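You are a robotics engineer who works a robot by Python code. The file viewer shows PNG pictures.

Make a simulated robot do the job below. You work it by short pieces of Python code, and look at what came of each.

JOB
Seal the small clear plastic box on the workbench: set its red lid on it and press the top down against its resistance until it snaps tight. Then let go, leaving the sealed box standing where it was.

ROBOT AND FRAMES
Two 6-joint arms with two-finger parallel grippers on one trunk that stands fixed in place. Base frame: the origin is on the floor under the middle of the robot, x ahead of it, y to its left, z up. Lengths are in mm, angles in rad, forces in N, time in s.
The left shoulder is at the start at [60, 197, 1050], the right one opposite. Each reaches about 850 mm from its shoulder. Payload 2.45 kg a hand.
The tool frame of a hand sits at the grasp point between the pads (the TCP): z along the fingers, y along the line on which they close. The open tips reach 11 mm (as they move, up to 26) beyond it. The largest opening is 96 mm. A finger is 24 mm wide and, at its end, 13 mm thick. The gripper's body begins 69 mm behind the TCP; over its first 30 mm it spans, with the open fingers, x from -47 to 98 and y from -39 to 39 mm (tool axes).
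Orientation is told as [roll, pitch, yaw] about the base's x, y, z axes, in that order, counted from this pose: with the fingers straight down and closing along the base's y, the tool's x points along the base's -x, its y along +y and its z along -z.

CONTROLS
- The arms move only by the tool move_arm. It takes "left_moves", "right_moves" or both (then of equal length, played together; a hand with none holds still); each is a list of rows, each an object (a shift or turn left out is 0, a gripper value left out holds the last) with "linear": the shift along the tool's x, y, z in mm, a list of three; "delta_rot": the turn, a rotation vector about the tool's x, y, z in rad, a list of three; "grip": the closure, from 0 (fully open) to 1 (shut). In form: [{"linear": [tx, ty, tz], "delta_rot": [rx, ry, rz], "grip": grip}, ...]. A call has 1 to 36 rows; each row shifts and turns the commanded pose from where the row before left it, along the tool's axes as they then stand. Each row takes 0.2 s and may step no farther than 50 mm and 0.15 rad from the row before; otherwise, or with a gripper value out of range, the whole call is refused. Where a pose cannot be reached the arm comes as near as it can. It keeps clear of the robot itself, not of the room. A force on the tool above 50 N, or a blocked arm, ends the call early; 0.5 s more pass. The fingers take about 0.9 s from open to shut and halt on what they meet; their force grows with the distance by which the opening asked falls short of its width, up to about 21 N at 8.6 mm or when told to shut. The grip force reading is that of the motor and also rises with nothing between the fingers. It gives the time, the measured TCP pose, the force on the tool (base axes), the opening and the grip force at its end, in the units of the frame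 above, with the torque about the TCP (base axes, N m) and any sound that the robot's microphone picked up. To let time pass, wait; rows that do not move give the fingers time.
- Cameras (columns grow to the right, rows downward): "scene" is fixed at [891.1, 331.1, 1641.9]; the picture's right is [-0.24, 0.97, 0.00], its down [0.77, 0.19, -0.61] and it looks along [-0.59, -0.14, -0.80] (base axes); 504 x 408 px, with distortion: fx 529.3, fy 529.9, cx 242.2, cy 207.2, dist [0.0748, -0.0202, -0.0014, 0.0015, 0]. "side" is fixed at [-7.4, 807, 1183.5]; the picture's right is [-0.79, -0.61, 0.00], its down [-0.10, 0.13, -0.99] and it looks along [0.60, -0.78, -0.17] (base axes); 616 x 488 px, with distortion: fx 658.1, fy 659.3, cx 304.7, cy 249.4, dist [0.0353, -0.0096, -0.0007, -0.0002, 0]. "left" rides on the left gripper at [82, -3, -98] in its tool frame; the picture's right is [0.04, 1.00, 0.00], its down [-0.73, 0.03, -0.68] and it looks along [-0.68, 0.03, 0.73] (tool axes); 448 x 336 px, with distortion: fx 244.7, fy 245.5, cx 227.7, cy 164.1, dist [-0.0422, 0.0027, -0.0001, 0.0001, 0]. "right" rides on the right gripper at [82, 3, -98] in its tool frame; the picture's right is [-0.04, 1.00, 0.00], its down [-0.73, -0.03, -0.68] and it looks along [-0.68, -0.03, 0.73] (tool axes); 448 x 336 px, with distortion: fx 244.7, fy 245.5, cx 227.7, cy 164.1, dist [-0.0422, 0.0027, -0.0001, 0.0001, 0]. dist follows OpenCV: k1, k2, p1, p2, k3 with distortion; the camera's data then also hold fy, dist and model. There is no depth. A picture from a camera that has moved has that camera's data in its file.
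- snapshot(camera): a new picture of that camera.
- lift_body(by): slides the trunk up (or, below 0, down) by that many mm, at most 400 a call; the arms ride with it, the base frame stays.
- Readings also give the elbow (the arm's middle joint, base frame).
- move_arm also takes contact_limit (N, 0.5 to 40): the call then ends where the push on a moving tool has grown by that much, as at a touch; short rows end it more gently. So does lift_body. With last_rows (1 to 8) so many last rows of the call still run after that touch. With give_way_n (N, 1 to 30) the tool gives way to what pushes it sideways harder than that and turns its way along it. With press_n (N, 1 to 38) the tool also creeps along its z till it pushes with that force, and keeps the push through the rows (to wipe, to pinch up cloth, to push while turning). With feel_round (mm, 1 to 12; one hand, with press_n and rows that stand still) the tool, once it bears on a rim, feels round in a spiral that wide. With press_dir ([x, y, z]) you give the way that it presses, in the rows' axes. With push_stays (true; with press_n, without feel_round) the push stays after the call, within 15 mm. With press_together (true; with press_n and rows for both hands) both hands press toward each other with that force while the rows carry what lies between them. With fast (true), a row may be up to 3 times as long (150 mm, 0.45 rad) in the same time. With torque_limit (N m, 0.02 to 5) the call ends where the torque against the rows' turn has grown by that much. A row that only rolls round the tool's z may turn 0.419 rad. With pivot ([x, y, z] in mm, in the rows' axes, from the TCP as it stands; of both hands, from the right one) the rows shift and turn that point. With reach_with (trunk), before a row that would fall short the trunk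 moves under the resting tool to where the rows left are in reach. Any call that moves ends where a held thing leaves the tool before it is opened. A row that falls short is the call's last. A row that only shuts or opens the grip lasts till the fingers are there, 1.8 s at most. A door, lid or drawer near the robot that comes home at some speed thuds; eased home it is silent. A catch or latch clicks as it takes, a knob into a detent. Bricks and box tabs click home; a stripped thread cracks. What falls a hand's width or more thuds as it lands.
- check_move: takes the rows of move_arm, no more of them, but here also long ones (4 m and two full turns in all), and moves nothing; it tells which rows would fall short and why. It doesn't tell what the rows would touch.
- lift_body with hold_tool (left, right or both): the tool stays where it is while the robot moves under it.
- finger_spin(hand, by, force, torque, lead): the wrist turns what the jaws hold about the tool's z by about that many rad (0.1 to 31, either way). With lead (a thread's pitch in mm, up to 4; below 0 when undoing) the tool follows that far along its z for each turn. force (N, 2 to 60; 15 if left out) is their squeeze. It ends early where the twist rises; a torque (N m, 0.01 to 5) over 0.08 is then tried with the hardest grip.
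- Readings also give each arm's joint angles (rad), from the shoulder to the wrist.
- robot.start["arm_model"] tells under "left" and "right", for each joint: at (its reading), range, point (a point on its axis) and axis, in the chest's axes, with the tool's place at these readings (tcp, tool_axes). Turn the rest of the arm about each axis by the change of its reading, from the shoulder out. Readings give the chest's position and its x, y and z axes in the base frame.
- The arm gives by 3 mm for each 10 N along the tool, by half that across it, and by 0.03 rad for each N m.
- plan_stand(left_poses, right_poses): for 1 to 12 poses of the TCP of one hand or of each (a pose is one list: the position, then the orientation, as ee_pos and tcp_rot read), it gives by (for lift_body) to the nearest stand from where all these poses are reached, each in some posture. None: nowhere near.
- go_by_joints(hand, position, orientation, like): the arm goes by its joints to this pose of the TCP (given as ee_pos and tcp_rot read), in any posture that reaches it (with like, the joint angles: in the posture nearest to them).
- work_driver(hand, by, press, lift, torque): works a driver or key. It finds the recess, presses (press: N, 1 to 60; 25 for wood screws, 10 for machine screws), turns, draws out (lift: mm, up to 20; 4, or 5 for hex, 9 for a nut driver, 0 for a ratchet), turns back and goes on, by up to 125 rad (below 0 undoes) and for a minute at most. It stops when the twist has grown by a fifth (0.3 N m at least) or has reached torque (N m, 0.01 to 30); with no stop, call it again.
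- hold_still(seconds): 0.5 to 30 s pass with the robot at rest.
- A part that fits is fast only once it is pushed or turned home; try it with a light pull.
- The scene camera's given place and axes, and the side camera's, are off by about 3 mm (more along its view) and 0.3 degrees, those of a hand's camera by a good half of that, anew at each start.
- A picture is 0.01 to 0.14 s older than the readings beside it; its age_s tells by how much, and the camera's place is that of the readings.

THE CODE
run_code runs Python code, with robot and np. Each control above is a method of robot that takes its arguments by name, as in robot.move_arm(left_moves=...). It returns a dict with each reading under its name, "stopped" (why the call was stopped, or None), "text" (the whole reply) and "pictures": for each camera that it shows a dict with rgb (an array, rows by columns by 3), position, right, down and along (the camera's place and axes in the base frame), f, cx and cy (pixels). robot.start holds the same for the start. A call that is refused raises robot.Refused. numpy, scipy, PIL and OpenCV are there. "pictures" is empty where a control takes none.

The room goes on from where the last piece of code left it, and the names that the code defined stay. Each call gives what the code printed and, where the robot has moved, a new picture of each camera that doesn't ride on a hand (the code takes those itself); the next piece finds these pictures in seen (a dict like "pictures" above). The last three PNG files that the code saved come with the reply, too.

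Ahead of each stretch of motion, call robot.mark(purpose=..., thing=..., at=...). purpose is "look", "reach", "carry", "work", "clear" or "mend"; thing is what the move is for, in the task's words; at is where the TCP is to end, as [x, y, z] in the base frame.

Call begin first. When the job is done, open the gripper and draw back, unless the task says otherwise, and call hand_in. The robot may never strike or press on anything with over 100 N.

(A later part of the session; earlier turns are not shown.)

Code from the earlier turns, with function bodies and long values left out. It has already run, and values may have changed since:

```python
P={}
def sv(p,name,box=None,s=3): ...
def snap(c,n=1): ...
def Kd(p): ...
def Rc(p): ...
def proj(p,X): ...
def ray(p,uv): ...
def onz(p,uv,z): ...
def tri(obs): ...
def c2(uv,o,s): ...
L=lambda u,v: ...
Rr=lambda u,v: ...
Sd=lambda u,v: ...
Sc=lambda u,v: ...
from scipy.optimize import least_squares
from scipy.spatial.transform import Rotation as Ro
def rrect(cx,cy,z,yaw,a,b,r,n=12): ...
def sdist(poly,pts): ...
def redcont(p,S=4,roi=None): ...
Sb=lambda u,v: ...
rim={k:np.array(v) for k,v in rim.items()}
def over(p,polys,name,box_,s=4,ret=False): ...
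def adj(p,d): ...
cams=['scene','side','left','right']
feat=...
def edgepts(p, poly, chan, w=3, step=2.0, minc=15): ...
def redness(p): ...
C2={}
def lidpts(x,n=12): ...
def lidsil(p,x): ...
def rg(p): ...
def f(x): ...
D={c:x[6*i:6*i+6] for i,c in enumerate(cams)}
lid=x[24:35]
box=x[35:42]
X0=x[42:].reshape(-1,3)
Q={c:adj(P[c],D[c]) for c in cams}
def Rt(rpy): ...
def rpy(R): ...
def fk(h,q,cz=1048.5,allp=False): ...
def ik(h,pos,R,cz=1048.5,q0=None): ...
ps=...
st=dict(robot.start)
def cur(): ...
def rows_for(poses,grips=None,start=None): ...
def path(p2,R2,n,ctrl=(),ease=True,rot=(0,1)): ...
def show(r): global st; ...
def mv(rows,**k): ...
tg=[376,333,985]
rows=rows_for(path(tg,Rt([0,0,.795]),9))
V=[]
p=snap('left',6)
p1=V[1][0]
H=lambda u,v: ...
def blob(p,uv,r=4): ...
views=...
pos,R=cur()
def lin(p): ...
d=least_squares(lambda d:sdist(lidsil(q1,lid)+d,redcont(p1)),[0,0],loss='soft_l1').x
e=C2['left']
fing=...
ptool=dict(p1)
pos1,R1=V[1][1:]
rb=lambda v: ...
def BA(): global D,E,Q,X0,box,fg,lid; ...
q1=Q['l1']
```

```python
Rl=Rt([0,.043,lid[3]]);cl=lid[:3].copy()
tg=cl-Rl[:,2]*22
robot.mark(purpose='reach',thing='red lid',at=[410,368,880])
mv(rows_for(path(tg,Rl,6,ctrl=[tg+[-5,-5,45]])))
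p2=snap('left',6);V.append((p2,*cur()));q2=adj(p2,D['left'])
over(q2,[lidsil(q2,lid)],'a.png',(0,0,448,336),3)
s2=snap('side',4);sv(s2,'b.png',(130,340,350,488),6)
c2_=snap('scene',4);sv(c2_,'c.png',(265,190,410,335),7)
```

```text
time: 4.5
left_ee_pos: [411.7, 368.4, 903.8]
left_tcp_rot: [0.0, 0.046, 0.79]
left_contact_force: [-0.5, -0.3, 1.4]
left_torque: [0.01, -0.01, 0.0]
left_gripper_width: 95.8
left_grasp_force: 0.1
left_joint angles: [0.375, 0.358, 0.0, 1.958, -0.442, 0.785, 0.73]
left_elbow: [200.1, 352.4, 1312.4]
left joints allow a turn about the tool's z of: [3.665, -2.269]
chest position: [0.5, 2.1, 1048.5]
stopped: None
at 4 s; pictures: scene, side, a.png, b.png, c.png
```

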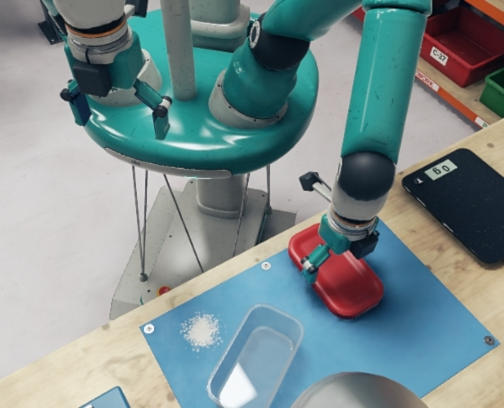

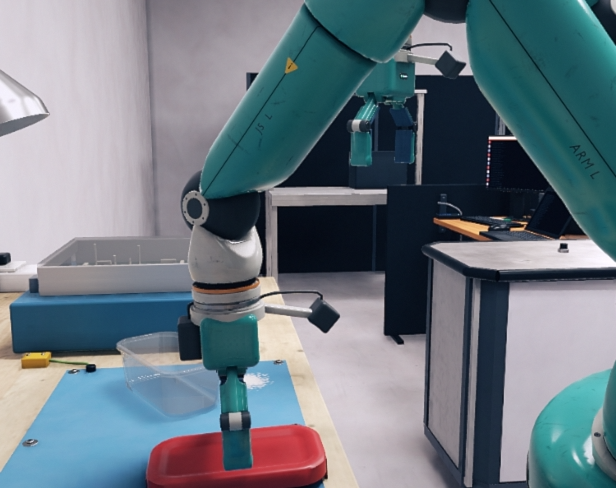

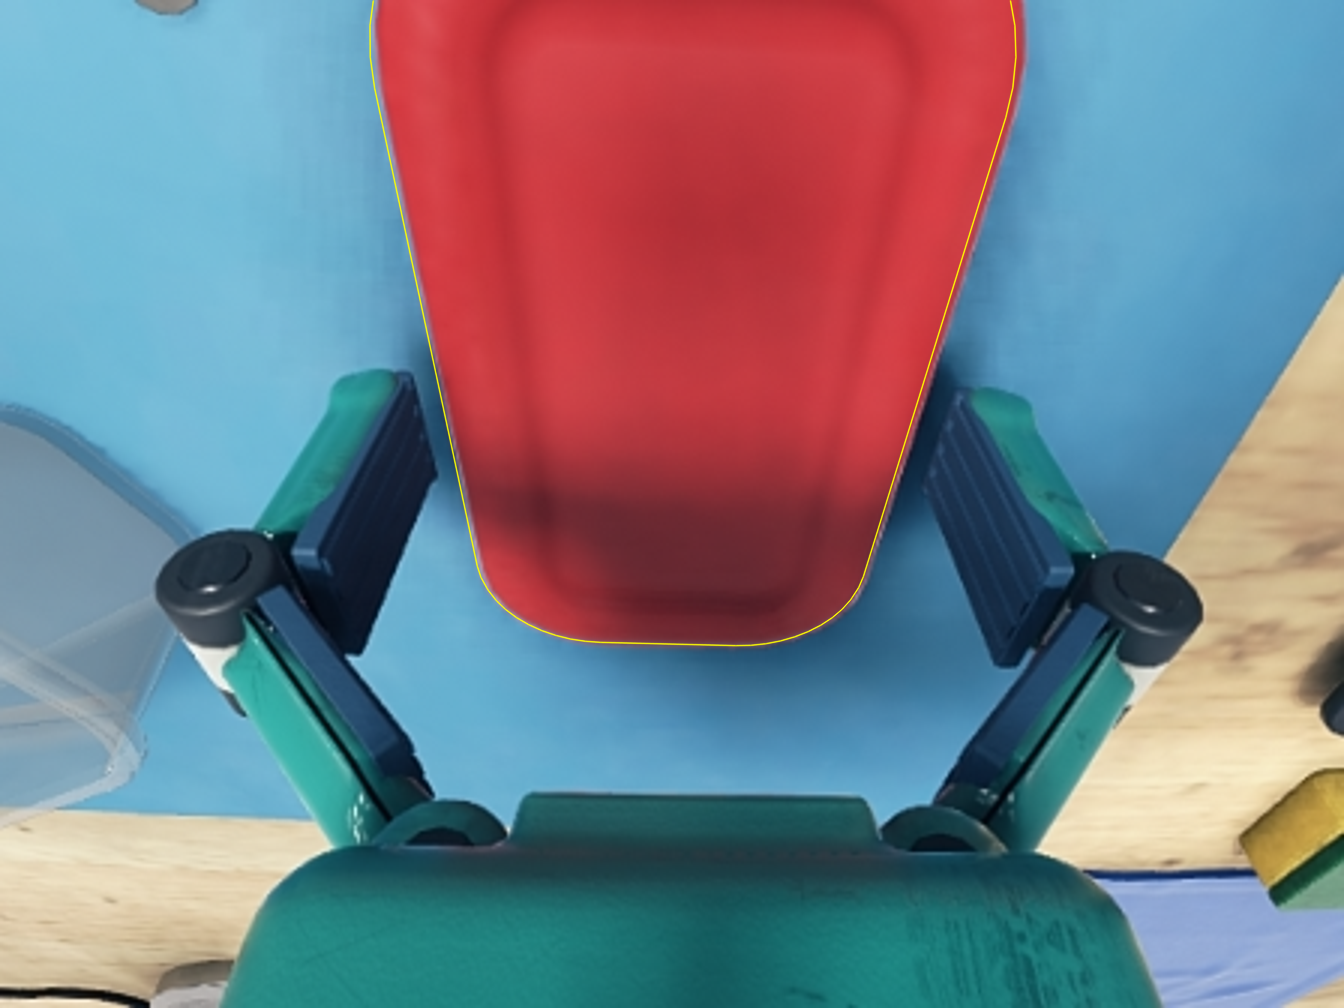

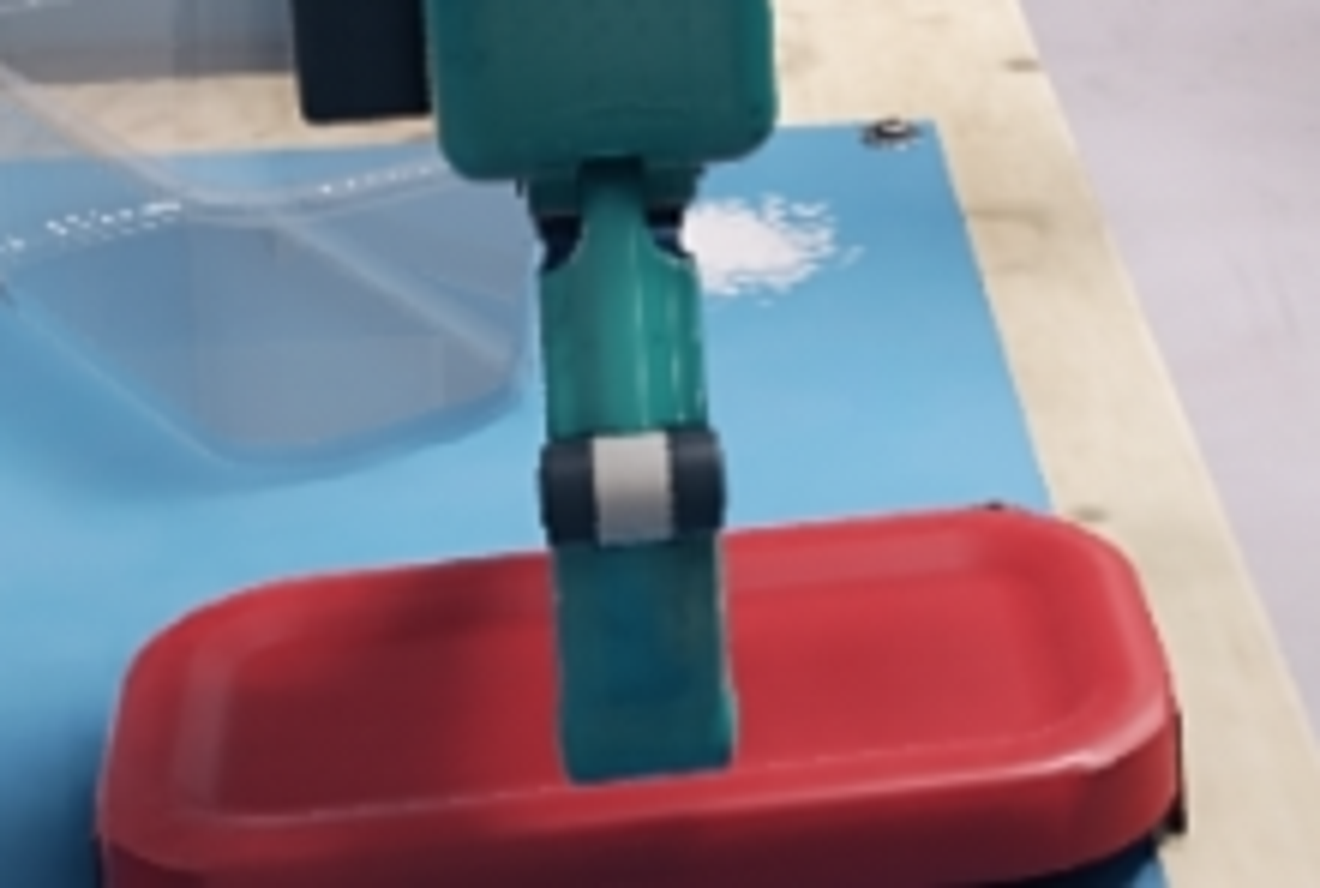

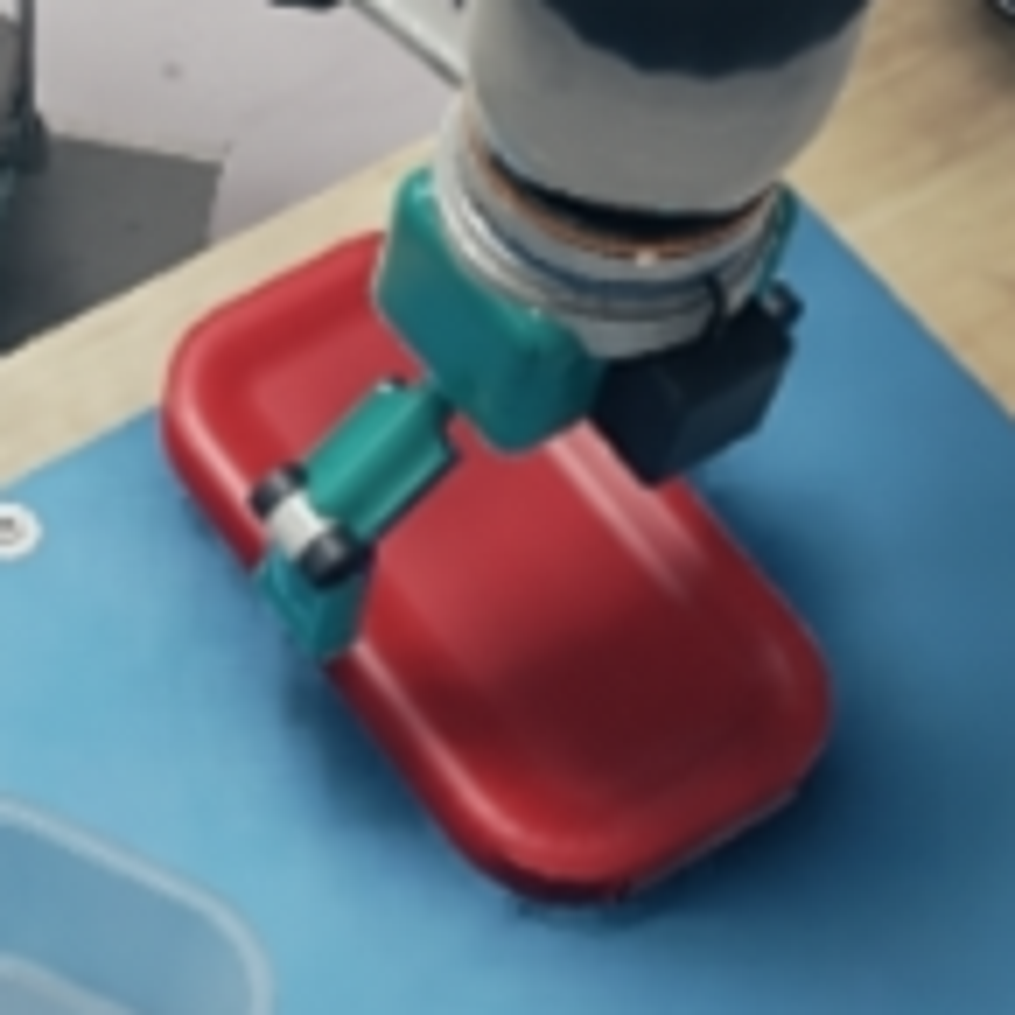

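```python
views['l2']=(p2,'left')
C2['l2']=edgepts(p2,lidsil(q2,lid)+[1.3,0],rg(p2),w=4,minc=40,step=4)
BA()
pos,R=cur()
qt=adj(ptool,D['left']);q2=adj(p2,D['left'])
s=least_squares(lambda x:sdist(lidsil(q2,np.r_[x[:4],lid[4:]]),C2['l2']),lid[:4],loss='soft_l1');print(s.x,np.std(s.fun),R.T@(s.x[:3]-pos))
over(Q['l2'],[lidsil(Q['l2'],lid)],'a.png',(0,0,448,336),3)
def fbox(pos,R,sy): return pos+np.array([[12,sy*48,10.5],[-12,sy*48,10.5],[-12,sy*61,10.5],[12,sy*61,10.5]])@R.T
q=adj(s2,D['side']);over(q,[lidsil(q,lid),proj(q,fbox(pos,R,1))],'b.png',(130,340,350,488),6)
q=adj(c2_,D['scene']);over(q,[lidsil(q,lid),proj(q,fbox(pos,R,-1))],'c.png',(265,190,410,335),7)
```

```text
{'scene': array([-0.783, -0.697,  5.418, -0.001,  0.002, -0.002]), 'side': array([ 0.776, -1.099,  3.142,  0.002, -0.001,  0.003]), 'left': array([-0.551, -2.262, -1.769,  0.002, -0.002, -0.003]), 'right': array([ 0.441,  0.384,  0.773,  0.001, -0.001, -0.001])}
{'left': array([ 0.583,  0.056, -0.452, -0.   , -0.001, -0.   ]), 'l1': array([-0.054, -0.296,  0.012,  0.001,  0.   , -0.   ]), 'l2': array([-0.475, -0.077,  0.212,  0.   ,  0.   ,  0.   ])}
[409.9   367.86  883.055   0.786  83.997  48.661  30.113  15.959   2.95   -0.      0.044]
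[608.511 280.669 920.195  -0.251  81.101  44.933  24.286]
[[425.471 256.165 862.981]
 [271.213 410.322 863.053]
 [578.626 101.661 862.929]
 [626.183 457.059 862.956]
 [780.047 303.43  862.817]
 [473.205 612.542 862.721]
 [254.817 409.77  860.772]
 [578.641  85.71  861.143]]
[11.988 48.166 10.417]
0.327974238630326
[0.636 0.589 1.284 0.002 0.319 0.23  0.594 0.798 1.191 0.004 0.003 1.124 0.705 1.153 0.008 0.772 0.353 1.608]
[409.444 368.123 883.288   0.786] 0.16984963936613076 [ 0.84   1.407 20.573]
at 4 s; pictures: a.png, b.png, c.png
```

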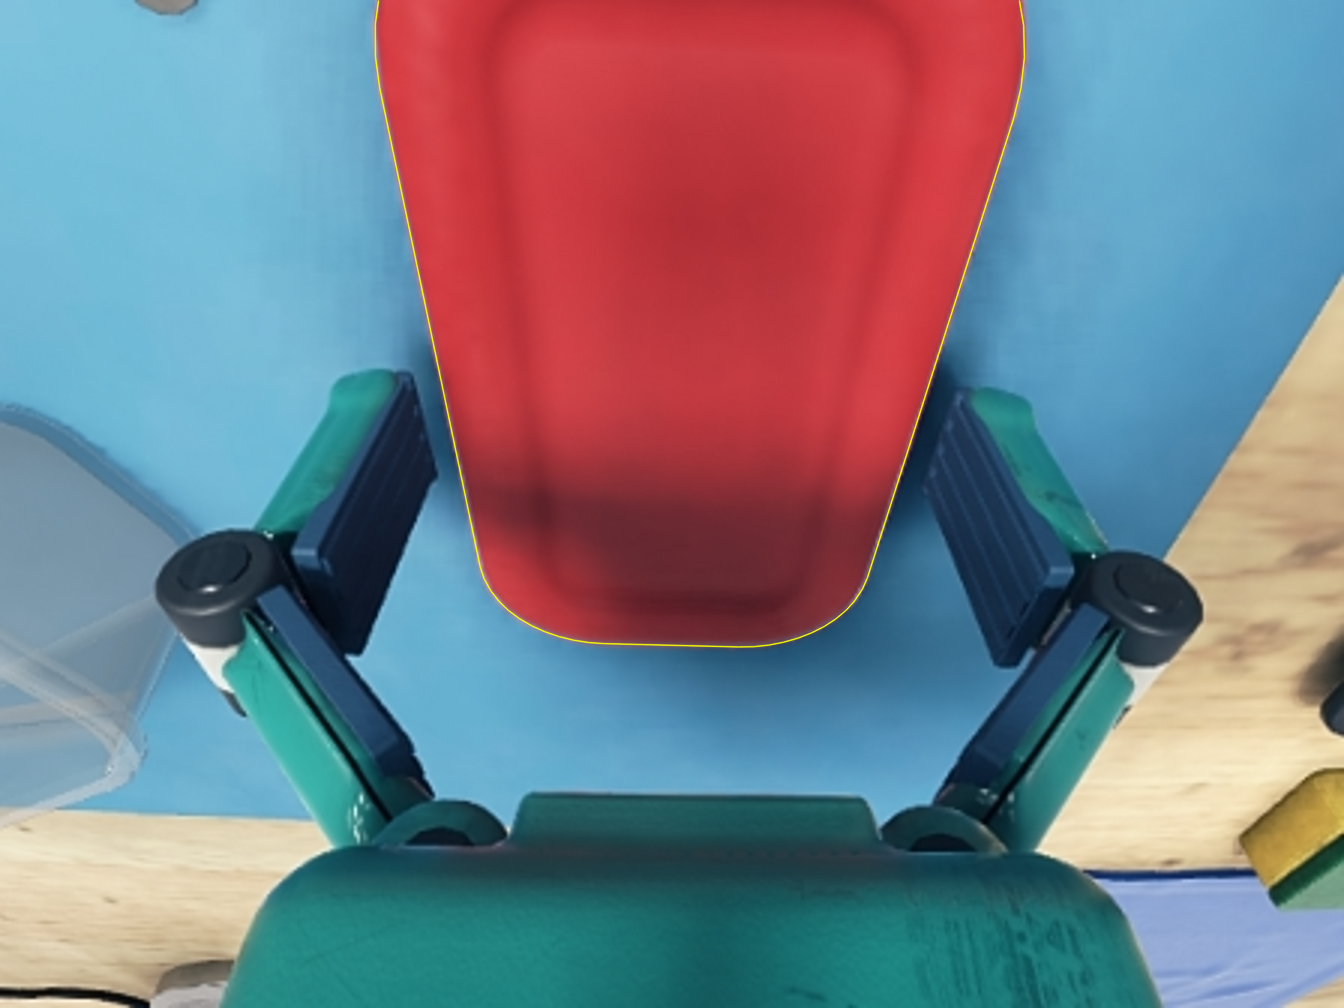

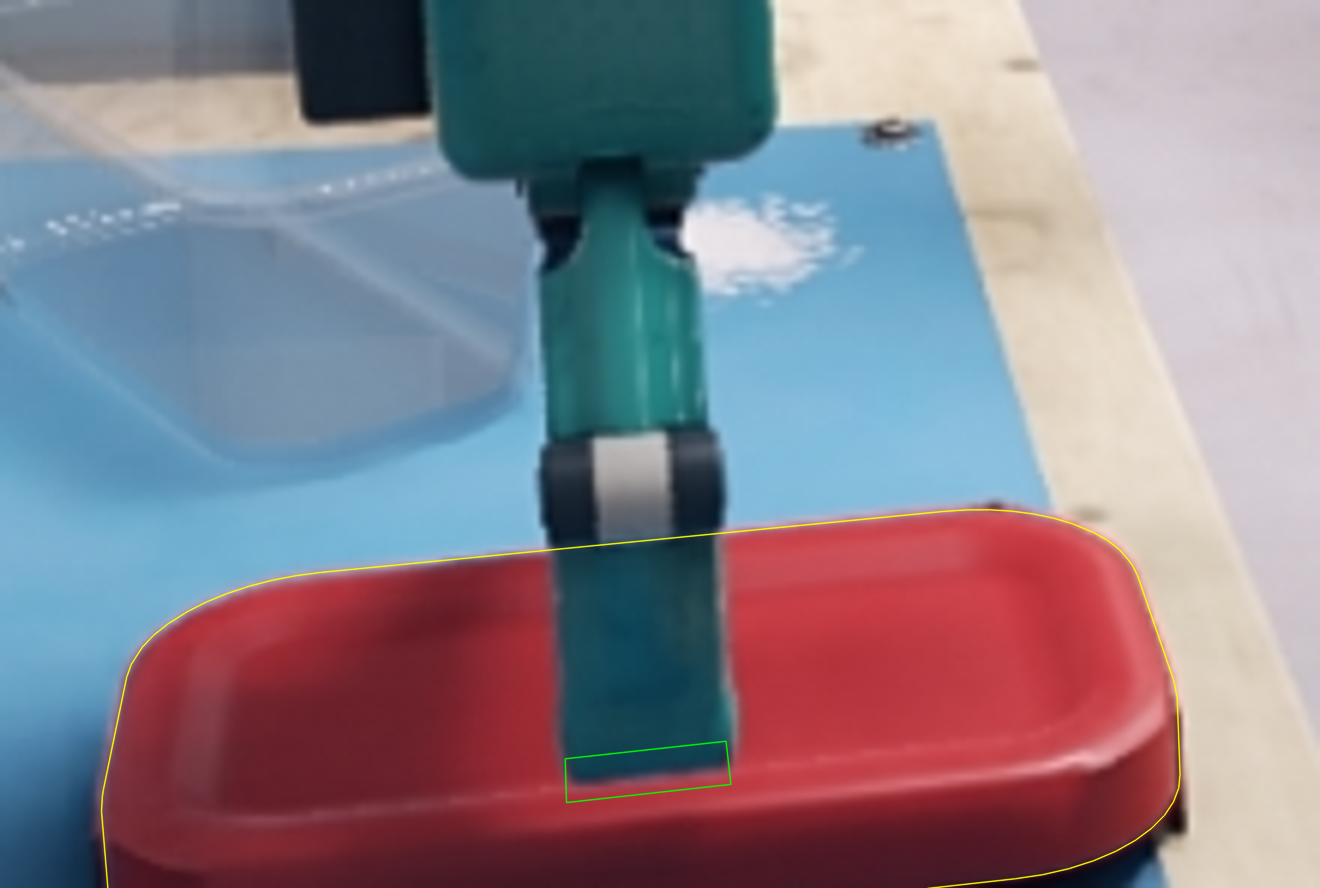

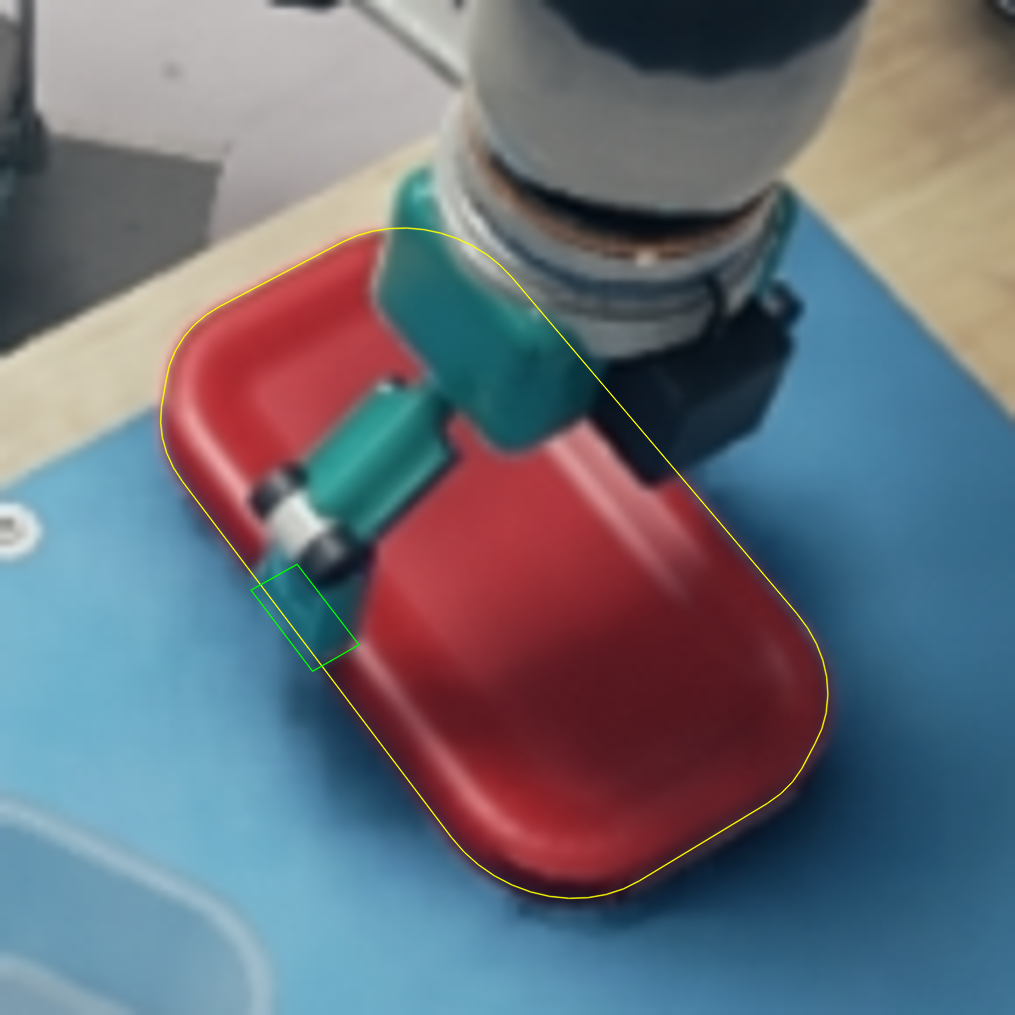

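```python
robot.mark(purpose='reach',thing='red lid',at=[409.5,368,880])
rows=[{'linear':[.6,1.4,3],'delta_rot':[0,0,.003]},{'linear':[0,0,4]},{'linear':[0,0,3]}]+[{'linear':[0,0,1.5]}]*9
mv(rows,contact_limit=20)
def looks():
    global ph,ps,pc
    ph=snap('left',4);ps=snap('side',3);pc=snap('scene',3)
looks();sv(ph,'a.png',None,3);sv(ps,'b.png',(130,340,350,488),6)
```

```text
time: 7.2
left_ee_pos: [411.4, 368.0, 892.3]
left_tcp_rot: [0.001, 0.045, 0.782]
left_contact_force: [-1.3, 0.2, 4.5]
left_torque: [-0.01, 0.05, 0.0]
left_gripper_width: 95.8
left_grasp_force: 0.2
left_joint angles: [0.382, 0.379, 0.0, 1.969, -0.459, 0.754, 0.737]
left_elbow: [206.0, 352.8, 1310.6]
left joints allow a turn about the tool's z of: [3.665, -2.269]
chest position: [0.3, 1.9, 1048.3]
stopped in row 11 (left hand): the force on the tool changed by as much as was asked; the commanded pose now lies on the row's line, as far along as the tool got
stopped: stopped in row 11 (left hand): the force on the tool changed by as much as was asked; the commanded pose now lies on the row's line, as far along as the tool got
at 7 s; pictures: scene, side, a.png, b.png
```

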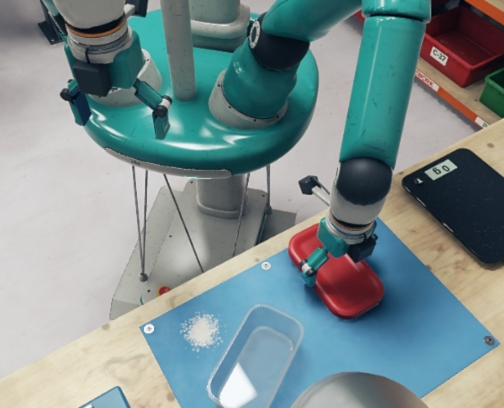

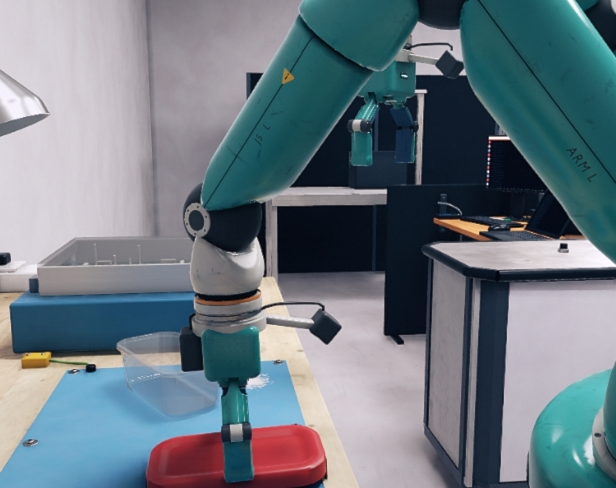

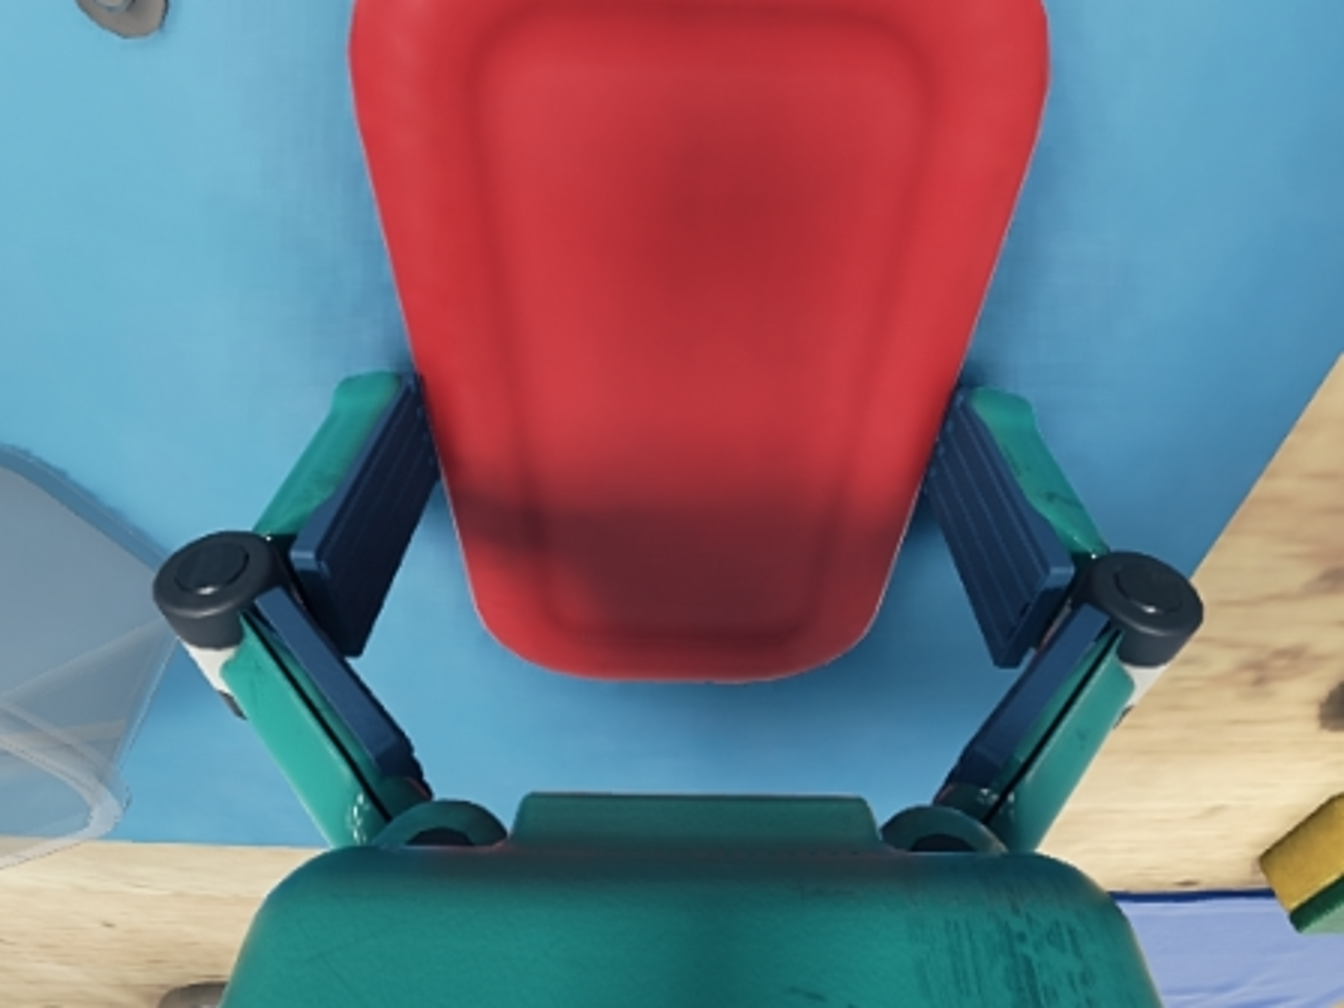

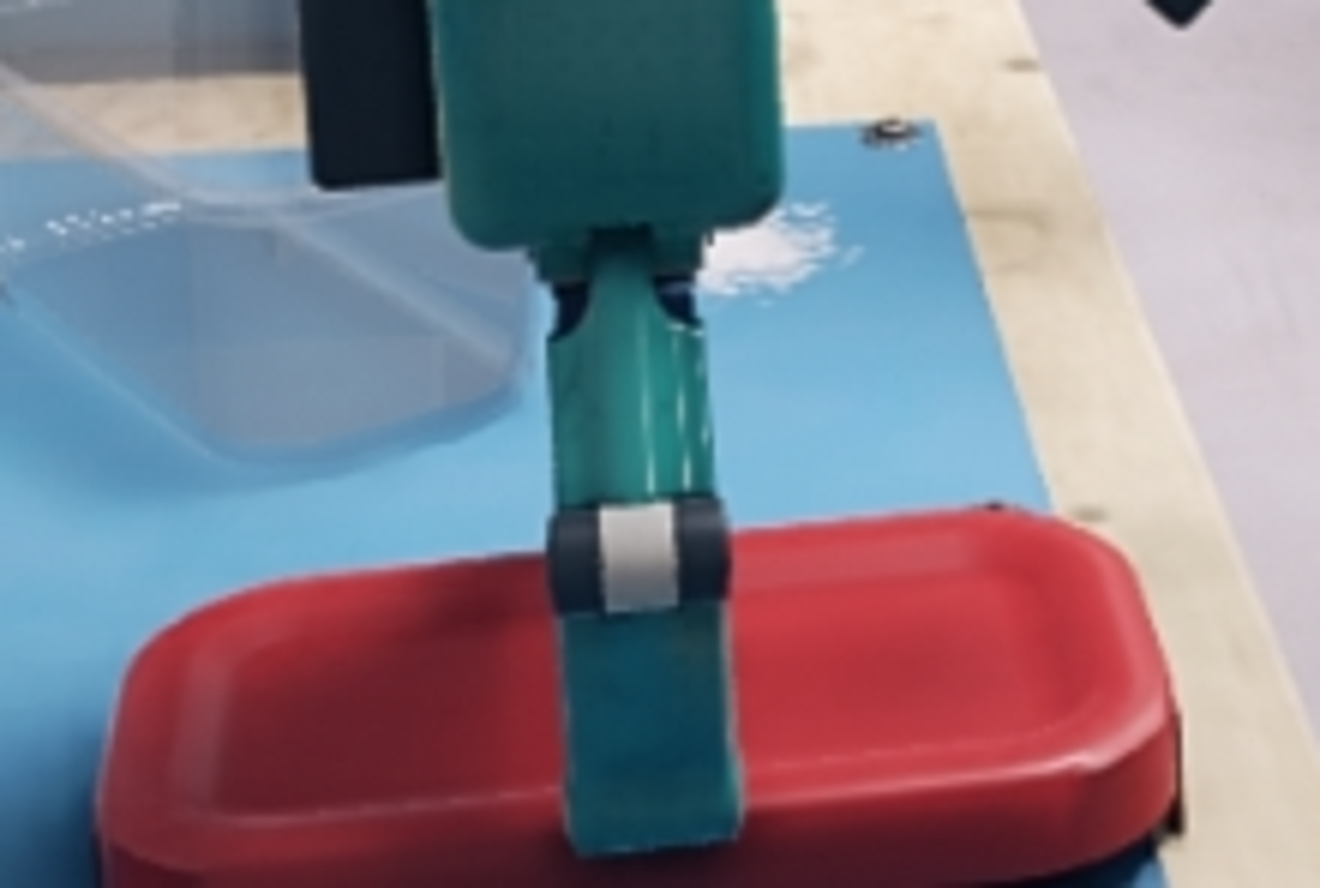

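```python
pos,R=cur()
robot.mark(purpose='mend',thing='red lid',at=(pos+R@[81,1.4,13.7]).round(1).tolist())
mv([{'linear':[1,0,-5]},{'linear':[14,0,-3]},{'linear':[30,0,0]},{'linear':[26,0,1]},{'linear':[10,0,3]}])
qt=adj(ptool,D['left'])
def lid_in_tool(pos,R): return R.T@(lid[:3]-pos)
t=lid_in_tool(*cur());print(t)
dz=t[2]+4.6
mv([{'linear':[0,t[1],dz/5]}]+[{'linear':[0,0,dz/5]}]*4,contact_limit=6)
print(lid_in_tool(*cur()))
looks();q=adj(ph,D['left']);over(q,[lidsil(q,lid)],'a.png',(0,0,448,336),3);sv(ps,'b.png',(130,340,380,488),5)
```

```text
time: 8.5
left_ee_pos: [353.0, 312.0, 897.8]
left_tcp_rot: [0.0, 0.041, 0.781]
left_contact_force: [-0.4, 0.5, -0.3]
left_torque: [0.02, -0.01, 0.02]
left_gripper_width: 95.8
left_grasp_force: 0.0
left_joint angles: [0.286, 0.237, 0.0, 2.267, -0.543, 0.646, 0.939]
left_elbow: [169.2, 334.7, 1334.9]
left joints allow a turn about the tool's z of: [3.84, -2.094]
chest position: [0.6, 2.0, 1048.5]
stopped: None
[-80.273  -0.385  11.465]
time: 10.0
left_ee_pos: [352.1, 310.1, 882.7]
left_tcp_rot: [-0.001, 0.044, 0.782]
left_contact_force: [0.2, 0.5, 0.0]
left_torque: [0.0, -0.01, 0.03]
left_gripper_width: 95.8
left_grasp_force: 0.1
left_joint angles: [0.302, 0.278, 0.0, 2.279, -0.579, 0.597, 0.972]
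left_elbow: [185.4, 337.4, 1329.4]
left joints allow a turn about the tool's z of: [4.014, -1.92]
chest position: [0.5, 2.0, 1048.5]
stopped: None
[-81.618   0.245  -3.949]
at 10 s; pictures: scene, side, a.png, b.png
```

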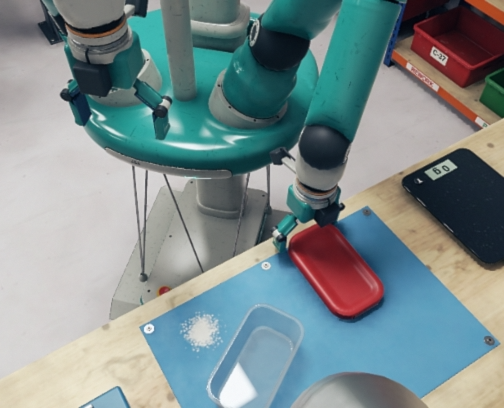

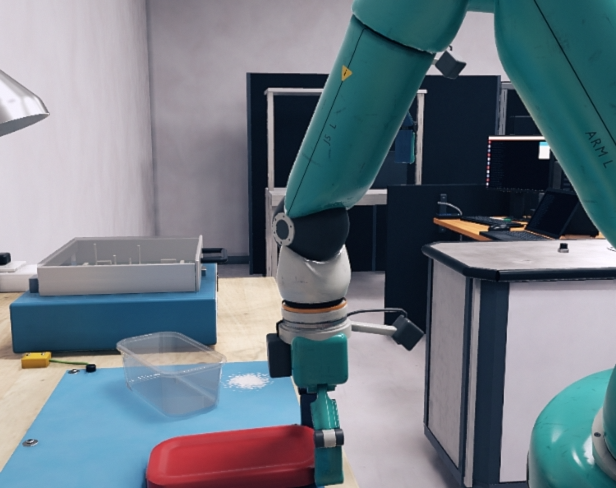

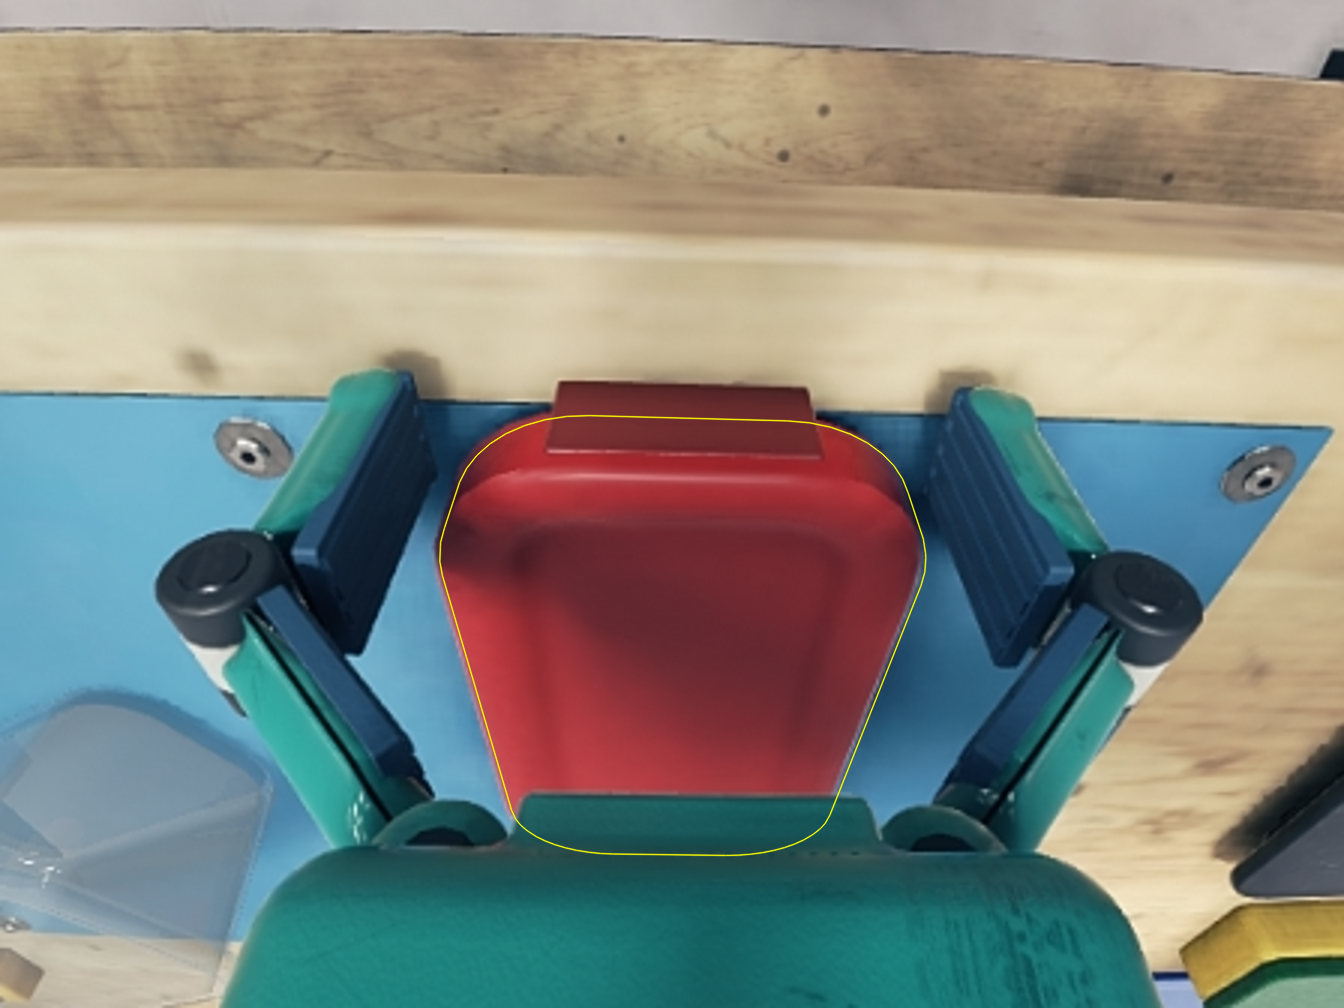

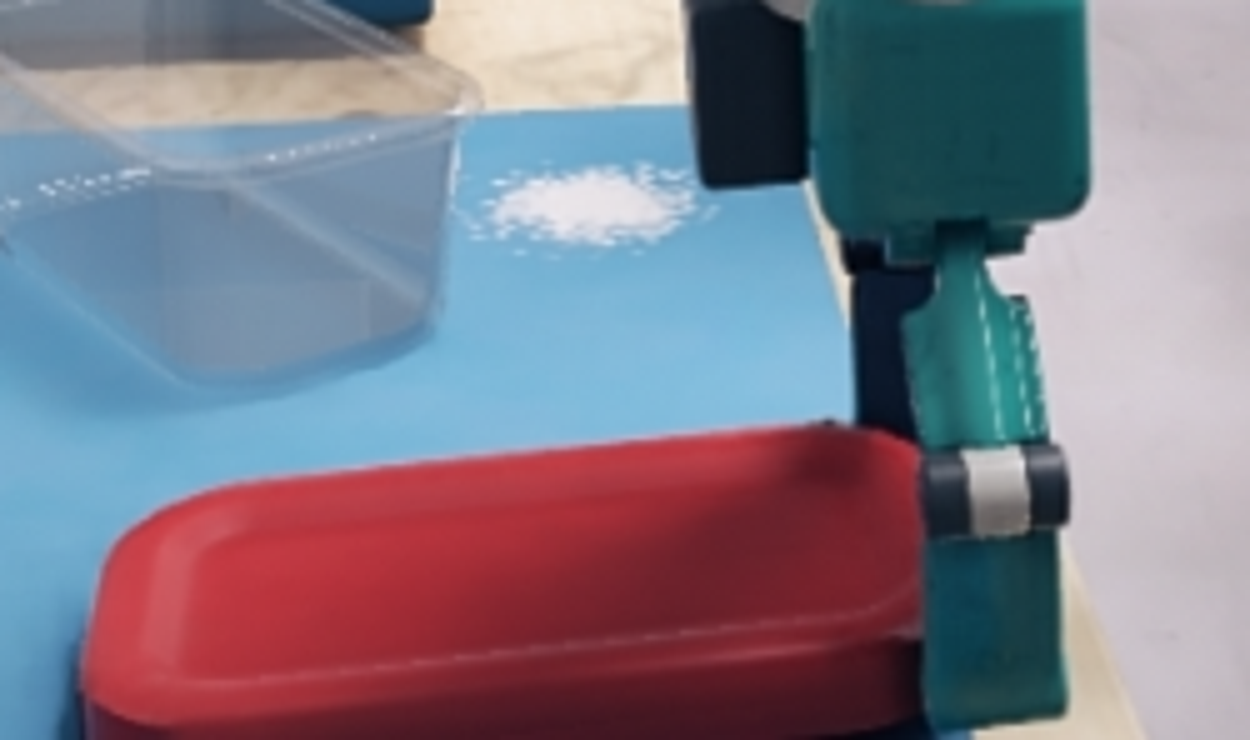

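```python
pos,R=cur()
robot.mark(purpose='reach',thing='red lid',at=(pos+R@[-13,0,.7]).round(1).tolist())
mv([{'linear':[-4,0,.7]},{'linear':[-4,0,0]},{'linear':[-3,0,0]},{'linear':[-2.5,0,0]}],contact_limit=8)
print(lid_in_tool(*cur()))
looks();q=adj(ph,D['left']);over(q,[lidsil(q,lid)],'a.png',(0,0,448,336),3)
mv([{'grip':1}])
looks();q=adj(ph,D['left']);over(q,[lidsil(q,lid)],'b.png',(0,0,448,336),3);q=adj(ps,D['side']);over(q,[lidsil(q,lid)],'c.png',(130,340,380,488),5)
```

```text
time: 11.2
left_ee_pos: [361.6, 319.3, 881.0]
left_tcp_rot: [-0.001, 0.045, 0.783]
left_contact_force: [-0.3, -0.4, -1.2]
left_torque: [0.02, 0.02, -0.01]
left_gripper_width: 95.8
left_grasp_force: 0.1
left_joint angles: [0.321, 0.298, 0.0, 2.236, -0.564, 0.611, 0.934]
left_elbow: [184.8, 341.8, 1325.3]
left joints allow a turn about the tool's z of: [3.84, -2.094]
chest position: [0.5, 2.0, 1048.5]
stopped: None
[-68.328   0.343  -5.134]
time: 12.4
left_ee_pos: [355.1, 313.0, 883.4]
left_tcp_rot: [0.001, 0.053, 0.779]
left_contact_force: [-10.4, -10.8, 4.9]
left_mean force: [-6.62, -7.72, 3.52]
left_torque: [-0.01, 0.0, -0.01]
left_gripper_width: 72.2
left_grasp_force: 21.0
left_joint angles: [0.314, 0.293, 0.0, 2.246, -0.555, 0.618, 0.93]
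left_elbow: [184.5, 344.2, 1326.8]
left joints allow a turn about the tool's z of: [3.84, -2.094]
chest position: [-0.9, -0.4, 1047.8]
stopped: None
at 12 s; pictures: scene, side, a.png, b.png, c.png
```

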